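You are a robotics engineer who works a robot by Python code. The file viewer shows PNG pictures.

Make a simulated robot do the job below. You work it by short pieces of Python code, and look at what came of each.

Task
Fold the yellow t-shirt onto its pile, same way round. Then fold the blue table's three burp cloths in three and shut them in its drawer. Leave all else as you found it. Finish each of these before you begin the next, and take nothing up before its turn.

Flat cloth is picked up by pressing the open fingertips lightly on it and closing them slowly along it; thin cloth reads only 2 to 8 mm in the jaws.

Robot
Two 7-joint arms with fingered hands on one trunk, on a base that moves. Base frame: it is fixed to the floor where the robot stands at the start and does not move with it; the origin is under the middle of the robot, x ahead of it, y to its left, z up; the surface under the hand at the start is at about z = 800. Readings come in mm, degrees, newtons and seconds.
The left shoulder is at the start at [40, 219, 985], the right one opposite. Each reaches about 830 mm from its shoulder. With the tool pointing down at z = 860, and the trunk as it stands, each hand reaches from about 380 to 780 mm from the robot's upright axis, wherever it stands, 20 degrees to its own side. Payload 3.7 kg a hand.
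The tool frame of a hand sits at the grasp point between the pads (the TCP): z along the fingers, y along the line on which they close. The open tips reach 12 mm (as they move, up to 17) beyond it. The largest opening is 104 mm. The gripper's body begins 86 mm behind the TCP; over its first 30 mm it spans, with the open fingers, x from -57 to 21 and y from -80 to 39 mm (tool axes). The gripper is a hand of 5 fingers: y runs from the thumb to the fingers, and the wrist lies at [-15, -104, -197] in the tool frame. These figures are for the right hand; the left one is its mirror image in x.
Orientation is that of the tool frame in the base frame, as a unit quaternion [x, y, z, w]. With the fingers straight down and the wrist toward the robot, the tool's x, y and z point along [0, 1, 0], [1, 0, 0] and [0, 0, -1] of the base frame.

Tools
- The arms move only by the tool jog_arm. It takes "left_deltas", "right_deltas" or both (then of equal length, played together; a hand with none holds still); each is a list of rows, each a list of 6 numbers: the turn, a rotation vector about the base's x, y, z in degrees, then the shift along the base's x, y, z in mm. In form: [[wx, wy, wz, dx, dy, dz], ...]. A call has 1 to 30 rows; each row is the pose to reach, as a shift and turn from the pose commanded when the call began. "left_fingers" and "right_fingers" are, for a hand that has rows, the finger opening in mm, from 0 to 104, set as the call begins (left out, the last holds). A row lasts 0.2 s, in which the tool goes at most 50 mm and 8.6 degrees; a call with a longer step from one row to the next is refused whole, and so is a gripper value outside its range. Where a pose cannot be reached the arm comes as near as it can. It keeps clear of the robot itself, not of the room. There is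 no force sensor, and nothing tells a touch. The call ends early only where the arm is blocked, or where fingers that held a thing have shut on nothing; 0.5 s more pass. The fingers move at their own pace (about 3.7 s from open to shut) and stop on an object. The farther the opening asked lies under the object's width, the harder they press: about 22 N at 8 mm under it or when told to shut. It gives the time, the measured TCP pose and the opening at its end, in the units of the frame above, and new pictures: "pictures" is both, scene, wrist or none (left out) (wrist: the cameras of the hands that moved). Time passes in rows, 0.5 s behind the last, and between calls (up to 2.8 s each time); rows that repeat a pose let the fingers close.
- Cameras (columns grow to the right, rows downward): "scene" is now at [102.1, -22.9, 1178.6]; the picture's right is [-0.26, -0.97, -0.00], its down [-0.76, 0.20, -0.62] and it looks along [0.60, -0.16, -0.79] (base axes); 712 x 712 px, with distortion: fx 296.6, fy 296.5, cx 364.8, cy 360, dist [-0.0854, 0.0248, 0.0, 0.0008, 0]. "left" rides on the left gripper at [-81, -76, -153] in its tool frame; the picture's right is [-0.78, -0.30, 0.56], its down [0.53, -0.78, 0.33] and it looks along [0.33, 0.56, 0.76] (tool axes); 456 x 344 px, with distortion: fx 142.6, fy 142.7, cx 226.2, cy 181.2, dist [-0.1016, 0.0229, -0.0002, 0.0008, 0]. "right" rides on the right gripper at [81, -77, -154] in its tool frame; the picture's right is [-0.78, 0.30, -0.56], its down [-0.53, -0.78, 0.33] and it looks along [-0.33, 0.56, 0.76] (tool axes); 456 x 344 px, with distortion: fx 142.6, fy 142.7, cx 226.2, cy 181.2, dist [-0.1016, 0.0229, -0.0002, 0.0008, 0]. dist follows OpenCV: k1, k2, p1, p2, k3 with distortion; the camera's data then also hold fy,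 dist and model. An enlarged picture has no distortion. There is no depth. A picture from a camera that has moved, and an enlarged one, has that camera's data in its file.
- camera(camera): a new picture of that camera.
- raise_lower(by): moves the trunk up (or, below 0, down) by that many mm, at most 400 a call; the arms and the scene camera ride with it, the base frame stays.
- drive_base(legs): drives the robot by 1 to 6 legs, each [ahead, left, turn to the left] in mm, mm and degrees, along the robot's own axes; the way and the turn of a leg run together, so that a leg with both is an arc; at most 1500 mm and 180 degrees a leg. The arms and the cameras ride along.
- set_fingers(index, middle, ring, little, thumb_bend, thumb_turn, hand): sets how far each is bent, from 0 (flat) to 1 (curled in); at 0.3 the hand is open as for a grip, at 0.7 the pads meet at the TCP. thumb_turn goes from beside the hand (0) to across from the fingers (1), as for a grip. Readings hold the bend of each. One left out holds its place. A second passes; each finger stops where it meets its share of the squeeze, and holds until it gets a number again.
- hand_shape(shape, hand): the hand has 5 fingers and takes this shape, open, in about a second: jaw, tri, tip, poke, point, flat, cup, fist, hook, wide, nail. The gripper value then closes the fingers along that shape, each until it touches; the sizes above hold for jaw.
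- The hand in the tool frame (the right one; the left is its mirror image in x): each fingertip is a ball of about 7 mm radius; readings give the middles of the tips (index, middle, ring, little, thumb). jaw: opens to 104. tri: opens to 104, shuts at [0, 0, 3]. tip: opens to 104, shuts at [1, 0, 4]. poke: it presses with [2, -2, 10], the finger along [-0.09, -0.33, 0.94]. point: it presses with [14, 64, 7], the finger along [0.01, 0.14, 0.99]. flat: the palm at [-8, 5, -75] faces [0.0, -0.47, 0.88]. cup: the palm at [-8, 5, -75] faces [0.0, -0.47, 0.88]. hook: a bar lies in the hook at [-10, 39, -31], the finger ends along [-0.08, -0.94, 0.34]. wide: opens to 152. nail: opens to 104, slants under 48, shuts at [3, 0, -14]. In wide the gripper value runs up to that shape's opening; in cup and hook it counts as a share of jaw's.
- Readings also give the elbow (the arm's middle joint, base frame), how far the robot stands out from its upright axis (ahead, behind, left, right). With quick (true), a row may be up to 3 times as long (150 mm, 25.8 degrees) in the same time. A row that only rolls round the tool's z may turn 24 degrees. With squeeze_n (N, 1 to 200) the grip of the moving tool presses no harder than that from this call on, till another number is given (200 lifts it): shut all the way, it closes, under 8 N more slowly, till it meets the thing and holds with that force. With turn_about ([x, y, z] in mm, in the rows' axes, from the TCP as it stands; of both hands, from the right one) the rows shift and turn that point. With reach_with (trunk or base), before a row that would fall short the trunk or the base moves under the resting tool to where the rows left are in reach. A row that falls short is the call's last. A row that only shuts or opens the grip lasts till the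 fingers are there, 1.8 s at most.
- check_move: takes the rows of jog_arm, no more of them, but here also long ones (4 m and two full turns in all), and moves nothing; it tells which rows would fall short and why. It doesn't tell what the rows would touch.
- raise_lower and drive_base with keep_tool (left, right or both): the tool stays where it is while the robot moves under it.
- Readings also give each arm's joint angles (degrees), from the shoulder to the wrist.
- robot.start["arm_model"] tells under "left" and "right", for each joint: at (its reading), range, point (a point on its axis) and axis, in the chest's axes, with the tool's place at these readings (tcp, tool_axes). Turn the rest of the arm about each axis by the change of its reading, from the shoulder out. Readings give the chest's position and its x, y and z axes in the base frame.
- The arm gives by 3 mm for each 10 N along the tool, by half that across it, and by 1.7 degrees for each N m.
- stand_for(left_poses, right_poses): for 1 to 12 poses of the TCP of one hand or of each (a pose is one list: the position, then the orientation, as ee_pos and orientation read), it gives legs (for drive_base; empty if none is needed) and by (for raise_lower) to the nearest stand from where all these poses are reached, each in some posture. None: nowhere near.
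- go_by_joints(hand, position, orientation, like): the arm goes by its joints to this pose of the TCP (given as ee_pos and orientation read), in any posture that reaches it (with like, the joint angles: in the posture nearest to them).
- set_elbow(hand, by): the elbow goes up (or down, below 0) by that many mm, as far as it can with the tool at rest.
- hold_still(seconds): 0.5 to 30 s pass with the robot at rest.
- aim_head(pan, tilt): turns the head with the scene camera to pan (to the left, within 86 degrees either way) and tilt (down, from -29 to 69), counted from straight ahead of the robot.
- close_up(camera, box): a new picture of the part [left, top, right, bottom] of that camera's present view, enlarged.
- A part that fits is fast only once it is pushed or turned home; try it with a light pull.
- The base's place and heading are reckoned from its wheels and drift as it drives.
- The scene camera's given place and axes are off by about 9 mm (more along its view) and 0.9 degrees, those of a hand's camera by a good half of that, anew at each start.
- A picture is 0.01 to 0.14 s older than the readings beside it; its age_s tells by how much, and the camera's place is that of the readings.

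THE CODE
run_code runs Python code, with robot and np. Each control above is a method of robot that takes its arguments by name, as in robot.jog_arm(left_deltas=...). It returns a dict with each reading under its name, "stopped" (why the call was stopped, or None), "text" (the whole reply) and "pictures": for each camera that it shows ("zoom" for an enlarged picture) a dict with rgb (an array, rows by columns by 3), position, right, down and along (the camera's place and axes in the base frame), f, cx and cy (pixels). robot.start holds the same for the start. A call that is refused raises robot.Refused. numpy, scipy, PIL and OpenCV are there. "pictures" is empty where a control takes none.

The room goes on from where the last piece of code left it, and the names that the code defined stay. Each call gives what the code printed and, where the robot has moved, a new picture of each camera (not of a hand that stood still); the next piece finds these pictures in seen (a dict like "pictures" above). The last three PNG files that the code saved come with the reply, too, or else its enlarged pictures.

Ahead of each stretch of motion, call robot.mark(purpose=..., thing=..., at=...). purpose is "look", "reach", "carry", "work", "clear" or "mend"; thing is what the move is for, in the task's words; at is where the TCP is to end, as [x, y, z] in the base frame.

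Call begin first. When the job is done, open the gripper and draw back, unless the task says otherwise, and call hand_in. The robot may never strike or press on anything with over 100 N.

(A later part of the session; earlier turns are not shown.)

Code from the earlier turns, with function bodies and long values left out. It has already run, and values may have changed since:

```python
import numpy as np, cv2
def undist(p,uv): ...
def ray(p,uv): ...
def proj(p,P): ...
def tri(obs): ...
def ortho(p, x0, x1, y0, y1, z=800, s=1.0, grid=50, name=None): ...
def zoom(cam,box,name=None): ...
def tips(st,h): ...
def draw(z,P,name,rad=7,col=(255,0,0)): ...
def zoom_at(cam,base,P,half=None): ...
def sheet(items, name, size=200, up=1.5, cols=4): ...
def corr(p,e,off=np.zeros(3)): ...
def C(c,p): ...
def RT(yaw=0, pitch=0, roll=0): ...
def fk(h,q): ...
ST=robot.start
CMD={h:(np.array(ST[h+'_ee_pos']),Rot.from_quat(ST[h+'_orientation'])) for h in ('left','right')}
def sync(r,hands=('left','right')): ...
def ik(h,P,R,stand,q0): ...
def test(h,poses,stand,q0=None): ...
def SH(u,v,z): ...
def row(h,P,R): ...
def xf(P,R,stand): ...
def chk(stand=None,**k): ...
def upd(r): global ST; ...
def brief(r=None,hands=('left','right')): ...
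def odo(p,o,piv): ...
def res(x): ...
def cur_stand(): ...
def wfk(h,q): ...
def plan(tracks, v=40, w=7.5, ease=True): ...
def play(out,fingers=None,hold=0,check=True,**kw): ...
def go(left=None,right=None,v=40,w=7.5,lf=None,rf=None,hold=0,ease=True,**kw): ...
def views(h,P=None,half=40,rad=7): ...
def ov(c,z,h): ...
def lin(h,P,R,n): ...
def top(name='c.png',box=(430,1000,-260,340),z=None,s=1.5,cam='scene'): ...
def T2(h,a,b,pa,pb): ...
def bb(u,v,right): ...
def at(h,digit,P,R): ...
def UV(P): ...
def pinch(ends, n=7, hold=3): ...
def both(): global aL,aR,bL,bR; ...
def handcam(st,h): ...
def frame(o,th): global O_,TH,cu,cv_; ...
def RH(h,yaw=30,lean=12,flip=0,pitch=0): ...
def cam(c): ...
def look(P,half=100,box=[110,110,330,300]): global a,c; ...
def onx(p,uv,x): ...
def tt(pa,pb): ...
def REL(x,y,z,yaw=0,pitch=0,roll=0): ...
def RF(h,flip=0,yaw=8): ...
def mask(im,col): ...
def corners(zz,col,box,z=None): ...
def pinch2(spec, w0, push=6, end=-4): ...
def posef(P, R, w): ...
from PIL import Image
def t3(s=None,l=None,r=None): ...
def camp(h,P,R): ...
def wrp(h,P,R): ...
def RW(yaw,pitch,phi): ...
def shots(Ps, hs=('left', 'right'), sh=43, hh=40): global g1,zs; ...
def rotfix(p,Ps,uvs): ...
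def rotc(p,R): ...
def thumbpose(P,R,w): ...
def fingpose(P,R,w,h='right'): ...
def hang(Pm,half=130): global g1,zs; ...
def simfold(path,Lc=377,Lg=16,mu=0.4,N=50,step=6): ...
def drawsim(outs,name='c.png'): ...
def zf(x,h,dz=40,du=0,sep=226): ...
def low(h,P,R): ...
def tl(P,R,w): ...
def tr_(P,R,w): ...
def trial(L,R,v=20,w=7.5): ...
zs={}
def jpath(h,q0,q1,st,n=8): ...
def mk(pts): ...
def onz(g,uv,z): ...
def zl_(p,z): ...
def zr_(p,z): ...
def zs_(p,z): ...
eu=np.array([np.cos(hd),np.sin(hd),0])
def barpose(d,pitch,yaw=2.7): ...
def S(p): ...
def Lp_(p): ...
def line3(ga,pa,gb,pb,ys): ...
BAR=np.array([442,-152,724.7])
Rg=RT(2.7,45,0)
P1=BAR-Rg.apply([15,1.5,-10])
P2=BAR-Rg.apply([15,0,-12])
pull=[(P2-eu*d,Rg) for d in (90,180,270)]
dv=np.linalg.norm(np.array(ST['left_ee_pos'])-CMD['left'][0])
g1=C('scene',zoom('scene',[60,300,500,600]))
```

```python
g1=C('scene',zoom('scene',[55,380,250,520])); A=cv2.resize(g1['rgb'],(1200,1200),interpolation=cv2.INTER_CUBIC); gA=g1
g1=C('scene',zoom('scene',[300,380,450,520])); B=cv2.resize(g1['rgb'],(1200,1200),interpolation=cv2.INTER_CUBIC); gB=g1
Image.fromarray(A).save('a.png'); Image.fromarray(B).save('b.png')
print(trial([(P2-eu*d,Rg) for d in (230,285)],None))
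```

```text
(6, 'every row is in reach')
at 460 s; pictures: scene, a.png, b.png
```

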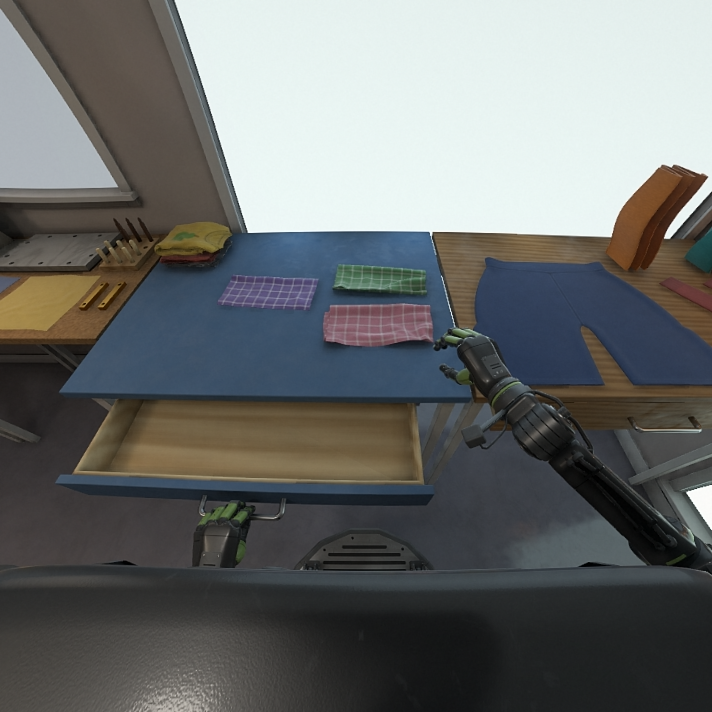

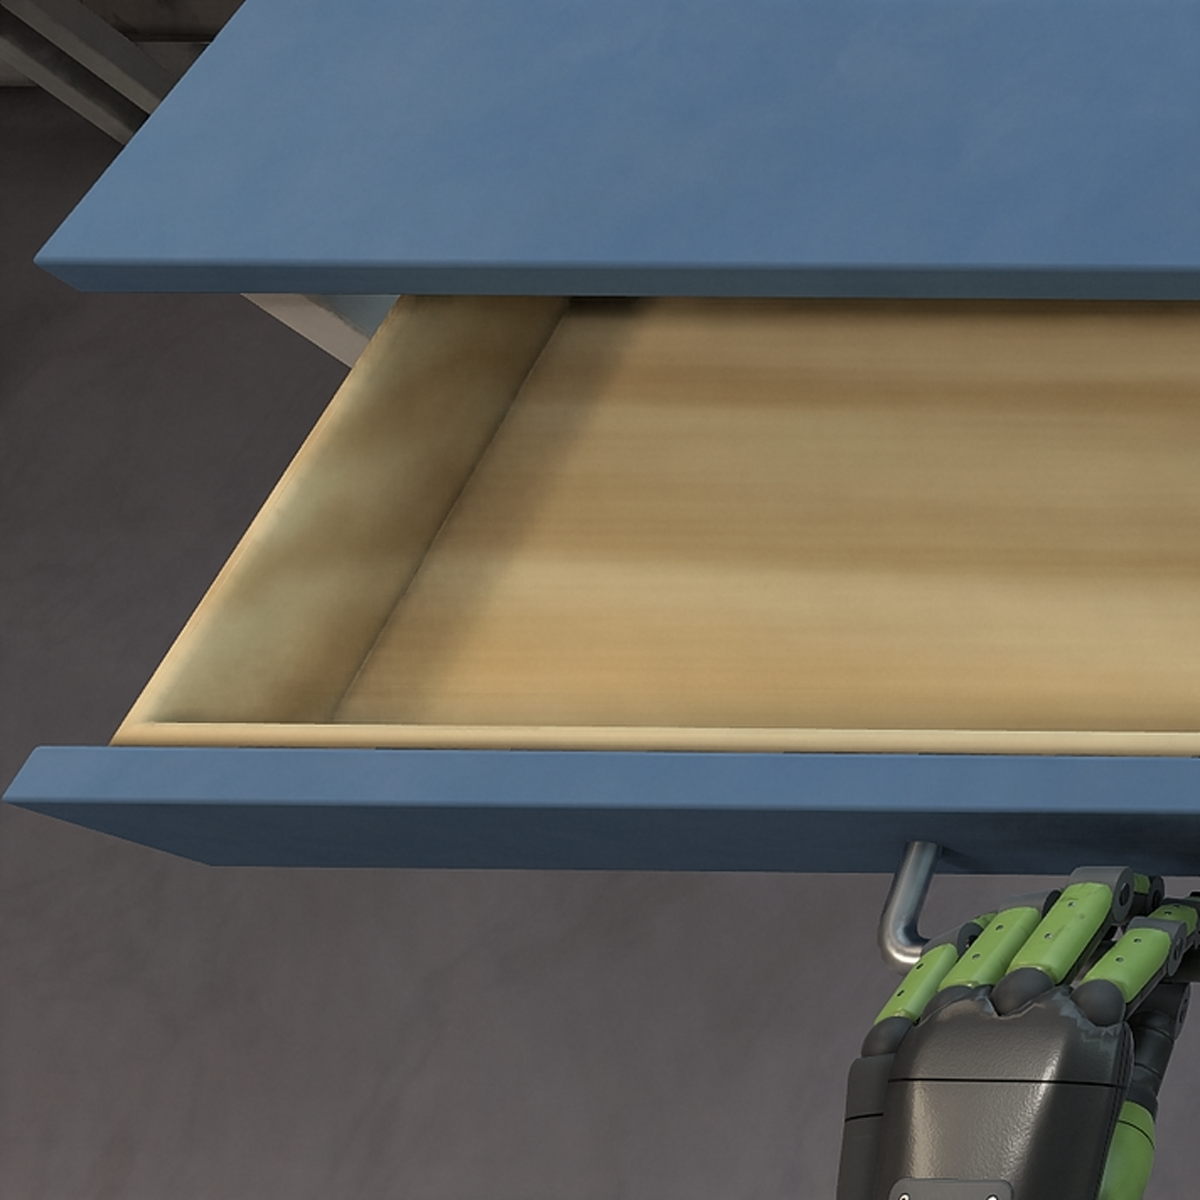

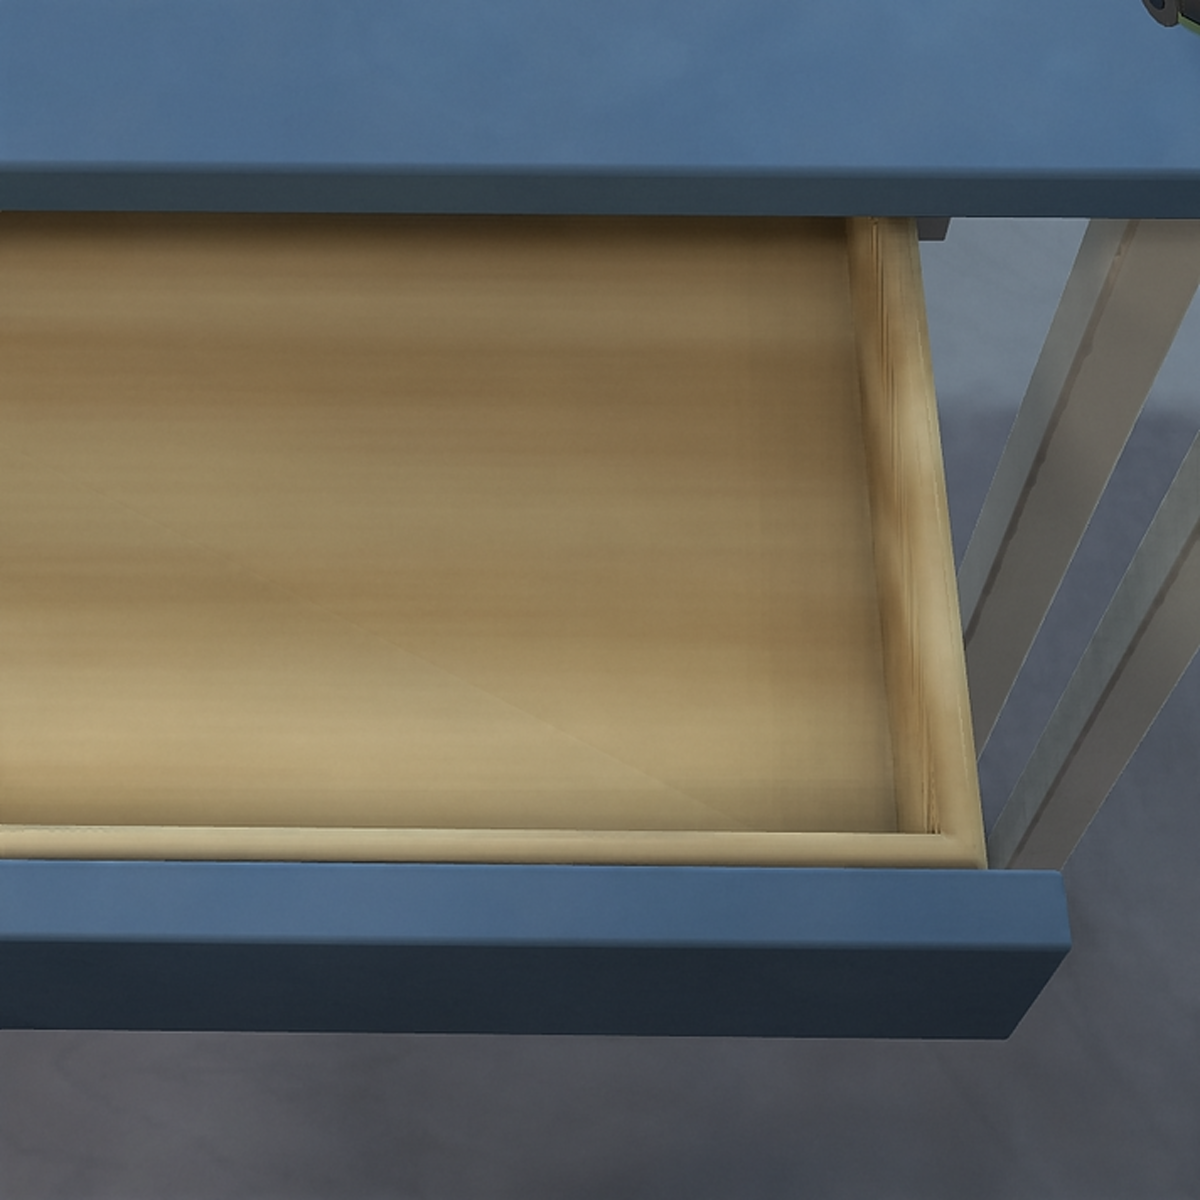

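```python
def A_(p,z): return onz(gA,S(p),z)
def B_(p,z): return onz(gB,S(p),z)
for zt in (768,773):
    print(zt,'inner FL',A_((150,722),zt),'inner FR',B_((942,833),zt),'inner back R',B_((876,220),zt))
print('panel top front',A_((5,800),776),B_((1070,945),776),'panel top back',A_((38,747),776),B_((1060,871),776))
for zf_ in (665,675,685,695): print(zf_,'foot L',A_((333,720),zf_),A_((568,300),zf_),'foot R',B_((898,830),zf_),B_((848,220),zf_))
print('panel bottom',A_((208,865),670),B_((1008,1038),670))
print('table edge',A_((35,261),799),B_((600,168),799))
go(left=[(P2-eu*240,Rg)],v=12)
brief(hands=['left']); print(ST['left_fingertips'])
dv=np.linalg.norm(np.array(ST['left_ee_pos'])-CMD['left'][0])
if dv<3.5:
    go(left=[(P2-eu*277,Rg)],v=8)
    brief(hands=['left']); print(ST['left_fingertips'])
```

```text
768 inner FL [299.1 166.8 768. ] inner FR [ 328.8 -500.7  768. ] inner back R [ 493.7 -492.1  768. ]
773 inner FL [297.8 161.6 773. ] inner FR [ 327.3 -499.9  773. ] inner back R [ 490.7 -491.4  773. ]
panel top front [271.1 188.2 776. ] [ 303.6 -526.7  776. ] panel top back [287.4 189.8 776. ] [ 319.4 -525.9  776. ]
665 foot L [329.1 200.  665. ] [521.1 210.6 665. ] foot R [ 359.7 -504.8  665. ] [ 554.1 -497.6  665. ]
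675 foot L [326.5 190.9 675. ] [515.7 201.3 675. ] foot R [ 356.7 -503.4  675. ] [ 548.2 -496.3  675. ]
685 foot L [324.  181.7 685. ] [510.3 192.  685. ] foot R [ 353.7 -502.   685. ] [ 542.3 -495.   685. ]
695 foot L [321.5 172.5 695. ] [504.9 182.6 695. ] foot R [ 350.7 -500.6  695. ] [ 536.4 -493.7  695. ]
panel bottom [274.2 209.  670. ] [ 307.  -530.4  670. ]
table edge [454.5 299.8 799. ] [ 487.5 -414.2  799. ]
t 461.7 base [64.8, -411.6, 2.9] chest [65.7, -414.0, 1133.3]
left [ 212.4 -177.8  715.4] d [ 1.   0.1 -0.8] w 0.0 q [ -61.   38.  -27.  114. -122.  -56.  136.] elb [-130.  -16.  995.]
[[-5.9, 3.1, 3.7], [9.4, 1.2, 1.3], [26.5, 1.3, 0.0], [43.1, 9.5, -12.3], [0.2, -5.9, 2.0]]
t 463.4 base [64.8, -411.6, 2.9] chest [65.4, -413.8, 1133.1]
left [ 175.4 -179.1  714.8] d [ 0.9  0.5 -1.4] w 0.0 q [ -59.   45.  -39.  112. -119.  -69.  134.] elb [-109.   11. 1000.]
[[-5.9, 3.1, 3.7], [9.4, 1.2, 1.3], [26.5, 1.3, 0.0], [43.1, 9.5, -12.3], [0.2, -5.9, 2.0]]
at 463 s; pictures: scene, left
```

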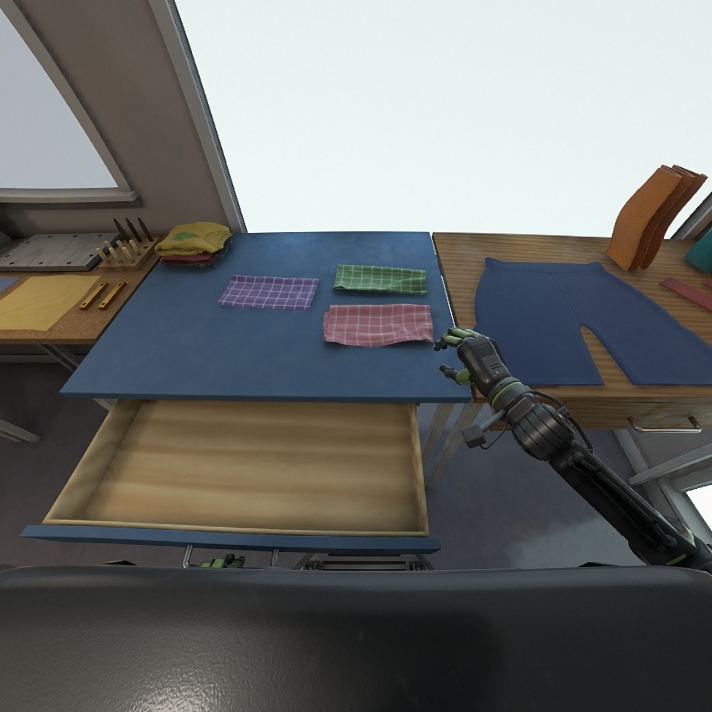

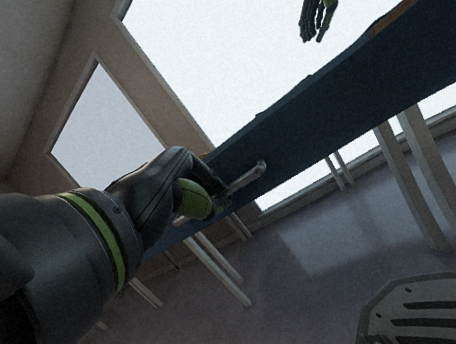

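```python
st=cur_stand()
Pc=CMD['left'][0]
P0=Pc+Rg.apply([0,0,-36])
for L in ([(P0,Rg),([150,-150,800],RT(0,52,-4)),([190,-130,850],RT(-6,55,-10)),([340,-160,860],RT(-12,52,-14)),([500,-260,865],RT(-12,45,-10)),([590,-305,850],RT(-10,42,-8))],):
    print(trial(L,None)); test('left',L,st)
    for P,R in L: print('wr',wrp('left',P,R).round(0),'cam',camp('left',P,R).round(0),'thumb base',(np.array(P)+R.apply([0,-80,-86])).round(0))
```

```text
(32, 'every row is in reach')
left [ 149.1 -180.8  741.7] [ -37.   57.  -76.  115. -108.  -93.  124.] err 0.0 elbow [-30.  59. 980.]
left [ 150 -150  800] [ -33.   69.  -84.  119. -116. -100.  129.] err 0.0 elbow [   7.   94. 1023.]
left [ 190 -130  850] [ -22.   86.  -90.  126. -119.  -96.  140.] err 0.0 elbow [  58.  122. 1092.]
left [ 340 -160  860] [  -4.   90.  -72.  133. -101.  -62.  152.] err 0.0 elbow [  79.  125. 1115.]
left [ 500 -260  865] [ 21.  59. -61. 129. -40. -40.  98.] err 0.0 elbow [149.  76. 971.]
left [ 590 -305  850] [ 29.  40. -57. 113. -23. -41.  76.] err 0.0 elbow [214.   4. 915.]
wr [ -64. -176.  807.] cam [ -10. -269.  796.] thumb base [  32. -186.  746.]
wr [ -68. -121.  838.] cam [ -23. -220.  837.] thumb base [  33. -144.  790.]
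wr [-20. -59. 875.] cam [   6. -164.  882.] thumb base [  77. -103.  833.]
wr [146. -55. 893.] cam [ 155. -163.  903.] thumb base [ 232. -116.  848.]
wr [ 306. -169.  927.] cam [ 321. -276.  928.] thumb base [ 389. -221.  868.]
wr [ 394. -228.  924.] cam [ 416. -334.  920.] thumb base [ 477. -273.  860.]
at 463 s; pictures: scene
```

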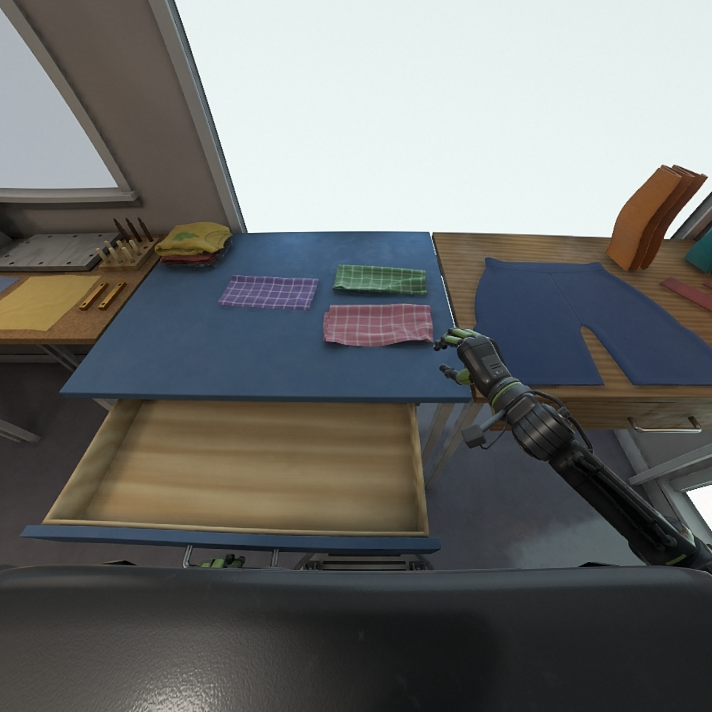

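```python
robot.mark(purpose='clear',thing="blue table's drawer",at=[149,-181,742])
play({'left':[CMD['left']]*3+lin('left',P0,Rg,4)[:]},{'left':27},hold=0)
robot.mark(purpose='reach',thing='pink burp cloth',at=[640,-308,825])
L=[([150,-150,800],RT(0,52,-4)),([190,-130,850],RT(-6,55,-10)),([340,-160,860],RT(-12,52,-14)),([440,-220,865],RT(-12,47,-12))]
print(trial(L,None,v=34))
go(left=L,v=34)
brief()
for h in ('left','right'):
    b=cam(h); zs[h]=C(h,b) if False else b
Image.fromarray(np.vstack([cv2.resize(zs[h]['rgb'],None,fx=2.2,fy=2.2,interpolation=cv2.INTER_CUBIC) for h in ('left','right')])).save('b.png')
```

```text
(13, 'every row is in reach')
t 468.9 base [64.8, -411.6, 2.9] chest [66.8, -413.8, 1133.5]
left [ 441.1 -220.4  864.8] d [ 1.1 -0.4 -0.2] w 27.5 q [-10.  69. -38. 135. -62. -33. 116.] elb [  73.   97. 1006.]
right [ 534.1 -548.9  880.8] d [ 1.2 -0.2 -0.4] w 27.3 q [ -4.  46. -22. 129.  -4. -27.  52.] elb [ 135. -855.  910.]
at 469 s; pictures: scene, left, b.png
```

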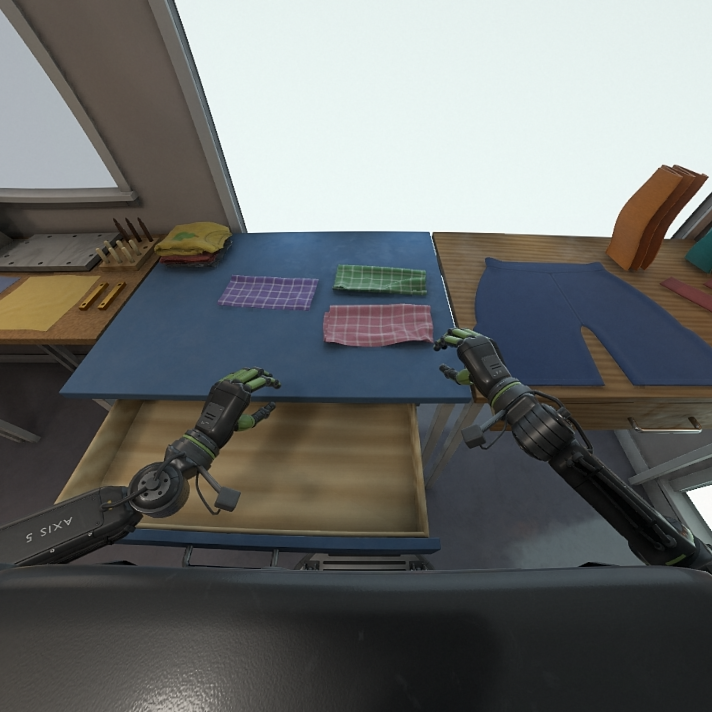

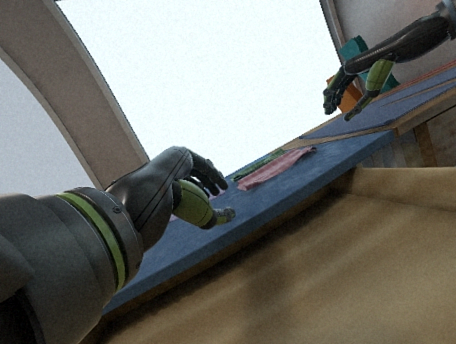

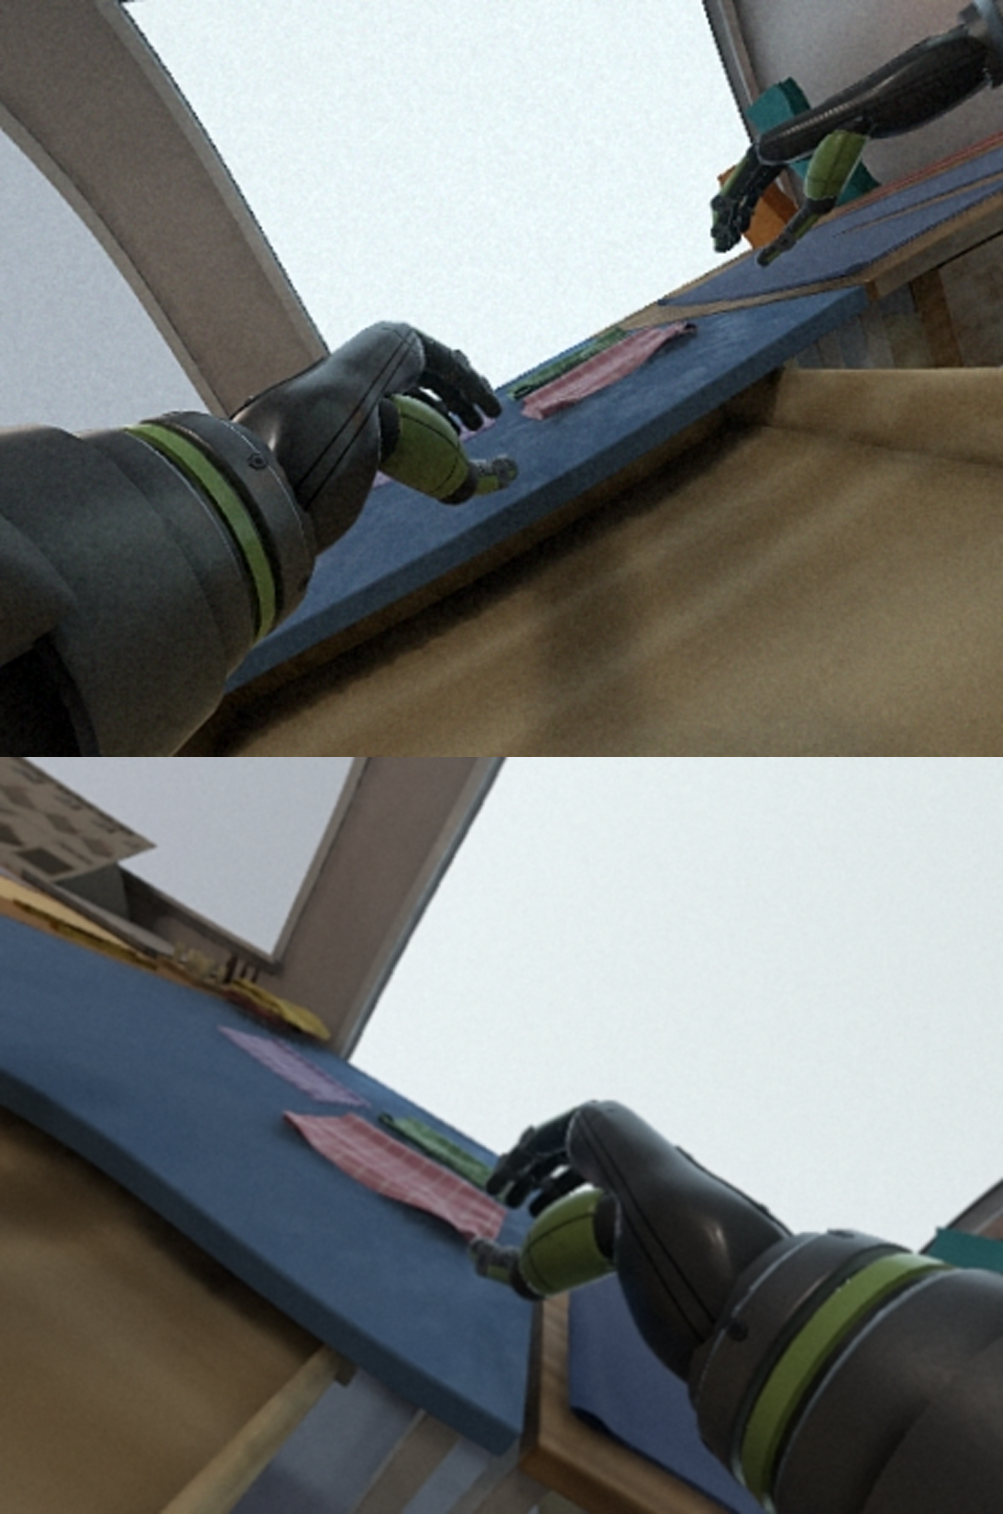

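```python
g1=C('scene',zoom('scene',[300,390,460,550])); Image.fromarray(cv2.resize(g1['rgb'],(1200,1200),interpolation=cv2.INTER_CUBIC)).save('a.png')
zs['left']=C('left',zoom('left',[300,130,456,247])); im=cv2.resize(zs['left']['rgb'],None,fx=2,fy=2,interpolation=cv2.INTER_CUBIC)
Image.fromarray(np.clip((im/255.)**0.7*255,0,255).astype(np.uint8)).save('b.png')
```

```text
at 469 s; pictures: a.png, b.png
```

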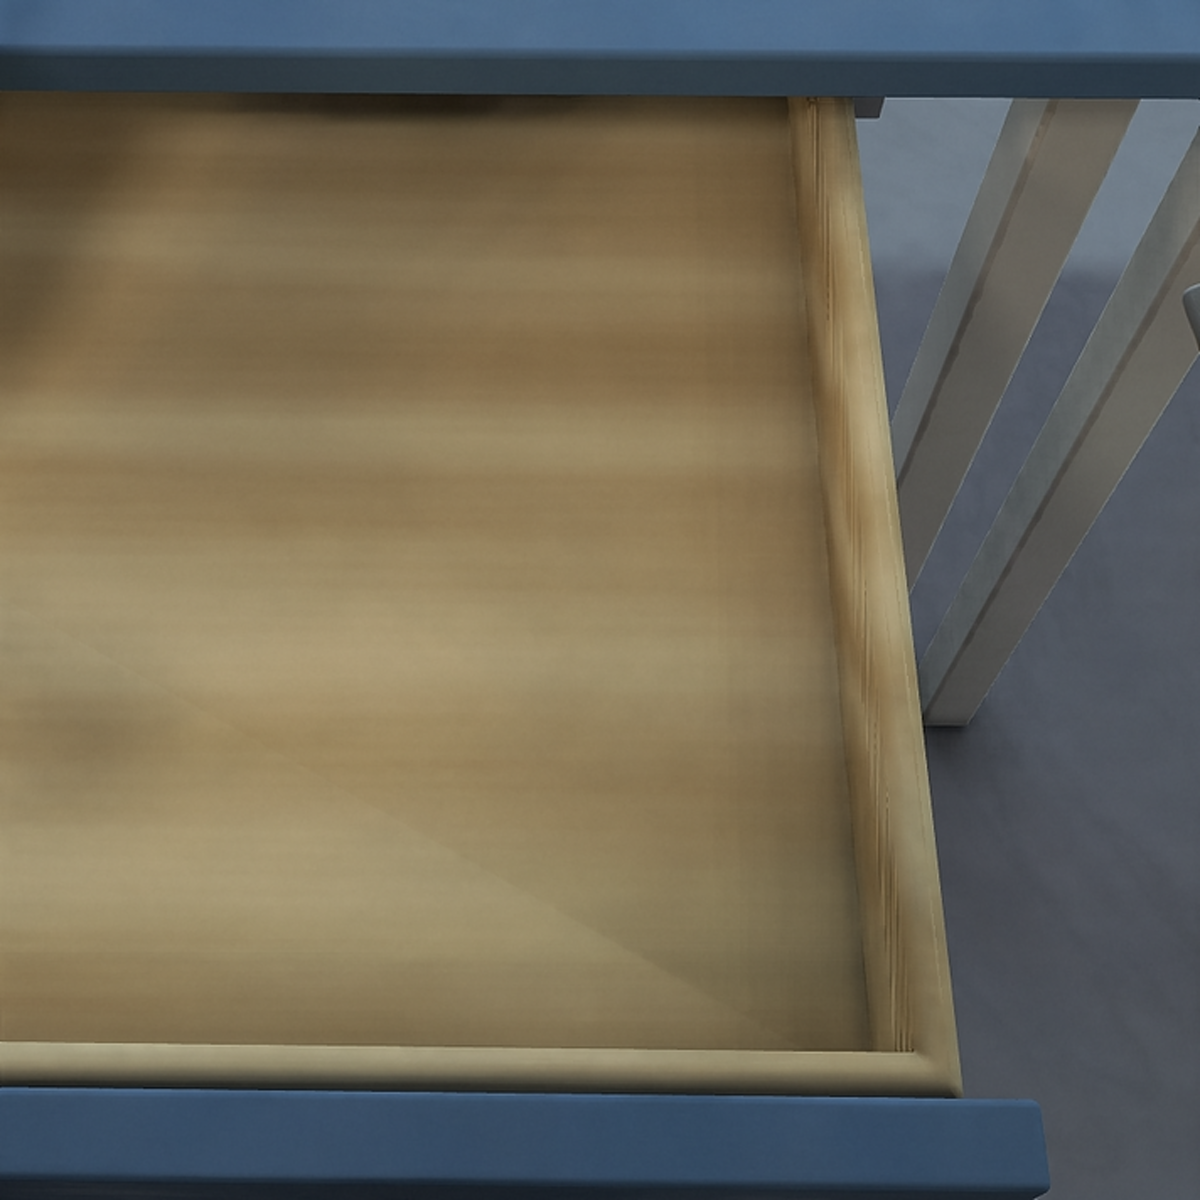

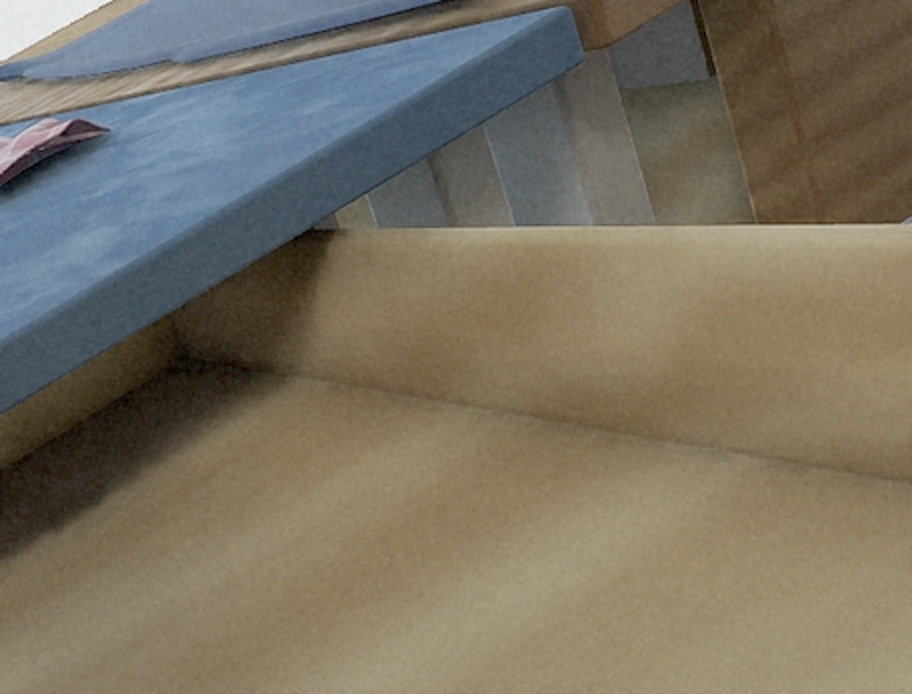

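```python
def line3x(ga,pa,gb,pb,xs):
    da=ray(ga,pa); db=ray(gb,pb); na=np.cross(*da); nb=np.cross(*db)
    return [np.linalg.solve(np.array([na,nb,[1,0,0]]),[na@ga['position'],nb@gb['position'],x]).round(1) for x in xs]
print('foot',line3x(g1,[S((788,100)),S((873,1040))],zs['left'],[Lp_((290,376)),Lp_((905,480))],[300,400,500]))
print('rim outer',line3x(g1,[S((855,110)),S((962,1090))],zs['left'],[Lp_((340,229)),Lp_((905,223))],[300,400,500]))
print('back corner',zl_((180,358),693),'table corner',zl_((570,8),799),zl_((583,62),776))
print('front inner rim',zs_((913,1052),768),zs_((0,1042),768),'panel back',zs_((1035,1100),775))
shots([645,-415,810],sh=66,hh=50)
```

```text
foot [array([ 300. , -504.1,  691.6]), array([ 400. , -499.7,  690.8]), array([ 500. , -495.3,  689.9])]
rim outer [array([ 300. , -513.4,  759.3]), array([ 400. , -509.2,  759.1]), array([ 500. , -505. ,  758.8])]
back corner [ 588.  -486.1  693. ] table corner [ 488.6 -597.2  799. ] [ 492.5 -601.9  776. ]
front inner rim [ 243.  -503.8  768. ] [ 233.6 -293.2  768. ] panel back [ 234.1 -529.4  775. ]
at 469 s; pictures: a.png, b.png
```

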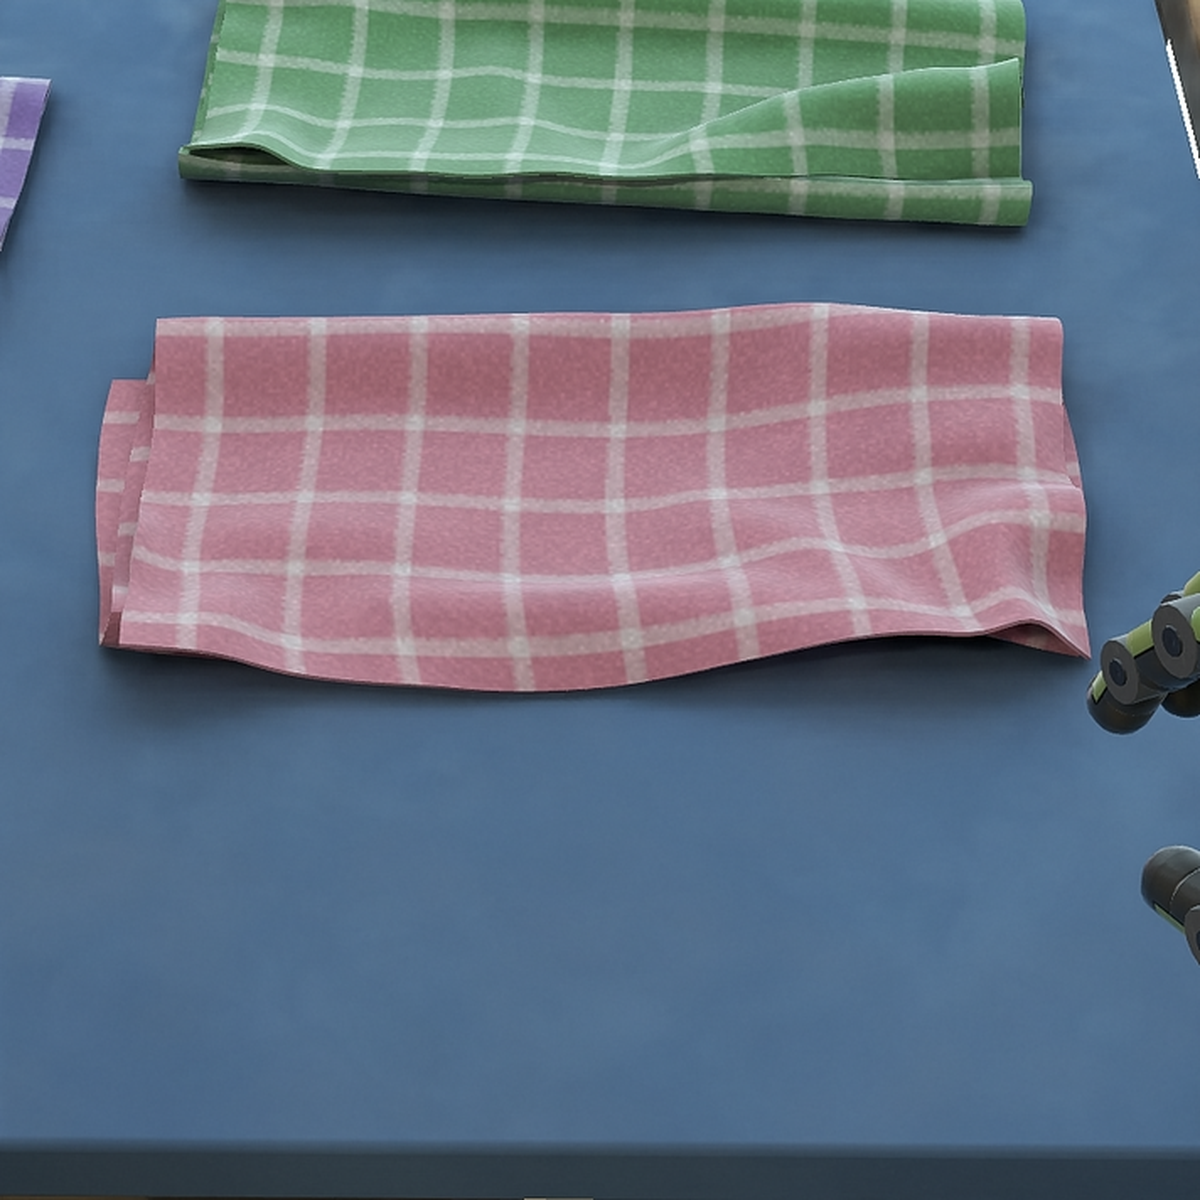

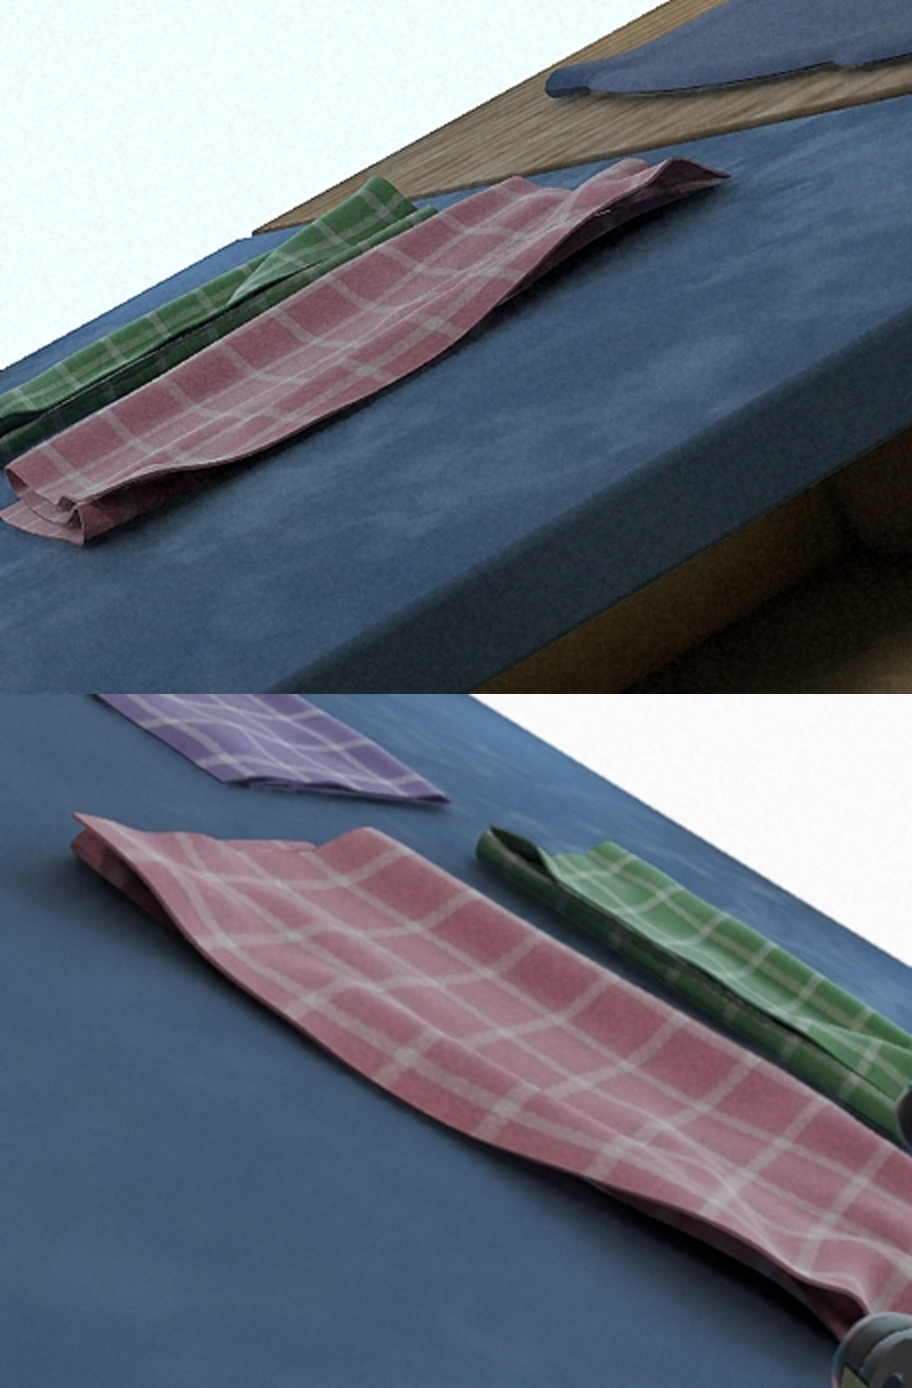

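```python
print('foldL',t3(s=(101,645),l=(84,543),r=(72,850)),'hemL',t3(s=(121,643),l=(66,497),r=(75,814)),'R',t3(s=(1090,658),l=(731,178)))
print(zs_((101,645),804),zs_((1090,658),808))
w=34
RL=RT(-7,20,-5); RR_=RT(13,20,5)
L=[([520,-280,868],RT(-9,34,-8)),tl([600,-312,830],RL,w),tl([612,-313,813],RL,w)]
Rr=[([560,-540,875],RT(16,36,8)),tr_([612,-522,830],RR_,w),tr_([624,-520,813],RR_,w)]
print(trial(L,Rr,v=22)); st=cur_stand(); test('left',L,st); test('right',Rr,st)
print(np.linalg.norm(camp('left',*L[-1])-camp('right',*Rr[-1])))
```

```text
foldL (array([ 642.3, -284.9,  796.9]), [2.8, 4.3, 3.6]) hemL (array([ 632.3, -289.9,  812.6]), [4.9, 9.2, 5.1]) R (array([ 649.9, -549.5,  796.7]), [1.2, 1.2])
[ 632.9 -285.3  804. ] [ 638.5 -547.2  808. ]
(12, 'every row is in reach')
left [ 520 -280  868] [ 24.  48. -53. 131. -10. -53.  69.] err 0.0 elbow [181.  40. 935.]
left [ 622.6 -312.5  840.4] [ 43.  31. -58. 105.  12. -61.  56.] err 0.0 elbow [285. -32. 937.]
left [ 634.6 -313.5  823.4] [ 43.  29. -58. 101.  11. -58.  55.] err 0.0 elbow [286. -40. 932.]
right [ 560 -540  875] [  9.  45. -29. 127.   4. -41.  49.] err 0.0 elbow [ 184. -844.  910.]
right [ 633.3 -522.3  840.4] [ 33.  36. -42. 108.  18. -57.  42.] err 0.0 elbow [ 283. -797.  921.]
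right [ 645.3 -520.3  823.4] [ 34.  36. -45. 103.  17. -53.  44.] err 0.0 elbow [ 289. -795.  924.]
118.8120595342838
at 469 s; pictures: scene
```

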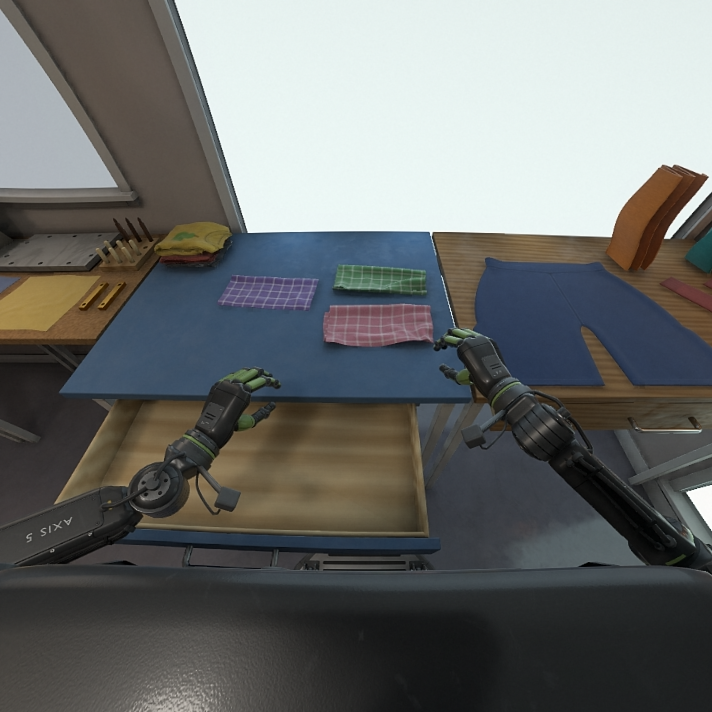

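```python
w=40
L=[([520,-280,868],RT(-9,34,-8)),tl([602,-312,832],RL,w),tl([614,-313,813],RL,w)]
Rr=[([560,-540,875],RT(16,36,8)),tr_([610,-522,832],RR_,w),tr_([622,-520,813],RR_,w)]
go(left=L,right=Rr,v=[28,24,10],lf=w,rf=w)
brief(); print(tips(ST,'left').round(0)); print(tips(ST,'right').round(0))
def ends(Pl,Pr,sh=30,hh=40):
    # a.png: scene zooms at both ends side by side; b.png: own cam (left col) and other cam (right col) for each end
    global E
    b=cam('scene'); E={}
    for k,P in (('sl',Pl),('sr',Pr)): E[k]=C('scene',zoom_at('scene',b,P,sh))
    Image.fromarray(np.hstack([E['sl']['rgb'],E['sr']['rgb']])).save('a.png')
    for h in ('left','right'):
        b=cam(h)
        for k,P in (('l',Pl),('r',Pr)): E[h[0]+k]=C(h,zoom_at(h,b,P,hh if h[0]==k else max(38,hh*0.8)))
    up=lambda k: cv2.resize(np.clip((E[k]['rgb']/255.)**0.8*255,0,255).astype(np.uint8),None,fx=1.5,fy=1.5,interpolation=cv2.INTER_CUBIC)
    Image.fromarray(np.vstack([np.hstack([up('ll'),up('lr')]),np.hstack([up('rl'),up('rr')])])).save('b.png')
def e3(side,s=None,l=None,r=None):
    o=[];dx=0 if side=='l' else 1; H,W=E['ll']['rgb'].shape[:2]
    if s: o.append((E['s'+side],np.array([s[0]-712*dx,s[1]],float)))
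    if l: o.append((E['l'+side],(np.array([l[0]-W*1.5*dx,l[1]])+.5)/1.5-.5))
    if r: o.append((E['r'+side],(np.array([r[0]-W*1.5*dx,r[1]-round(H*1.5)])+.5)/1.5-.5))
    return tri(o)
ends([640,-313,812],[650,-520,812])
```

```text
t 472.4 base [64.8, -411.6, 2.9] chest [68.8, -414.2, 1133.4]
left [ 640.2 -314.3  824.3] d [ 0.8 -0.5 -0.1] w 39.7 q [ 46.  31. -62. 100.  12. -57.  58.] elb [295. -35. 945.]
right [ 647.5 -520.5  823.5] d [ 1.5 -0.8 -0.9] w 40.1 q [ 31.  33. -40. 104.  17. -55.  39.] elb [ 282. -784.  909.]
[[ 666. -324.  830.]
 [ 668. -307.  828.]
 [ 671. -291.  832.]
 [ 670. -274.  842.]
 [ 615. -311.  812.]]
[[ 672. -508.  829.]
 [ 675. -525.  829.]
 [ 680. -542.  831.]
 [ 682. -556.  840.]
 [ 623. -526.  810.]]
at 472 s; pictures: scene, right, left, a.png, b.png
```

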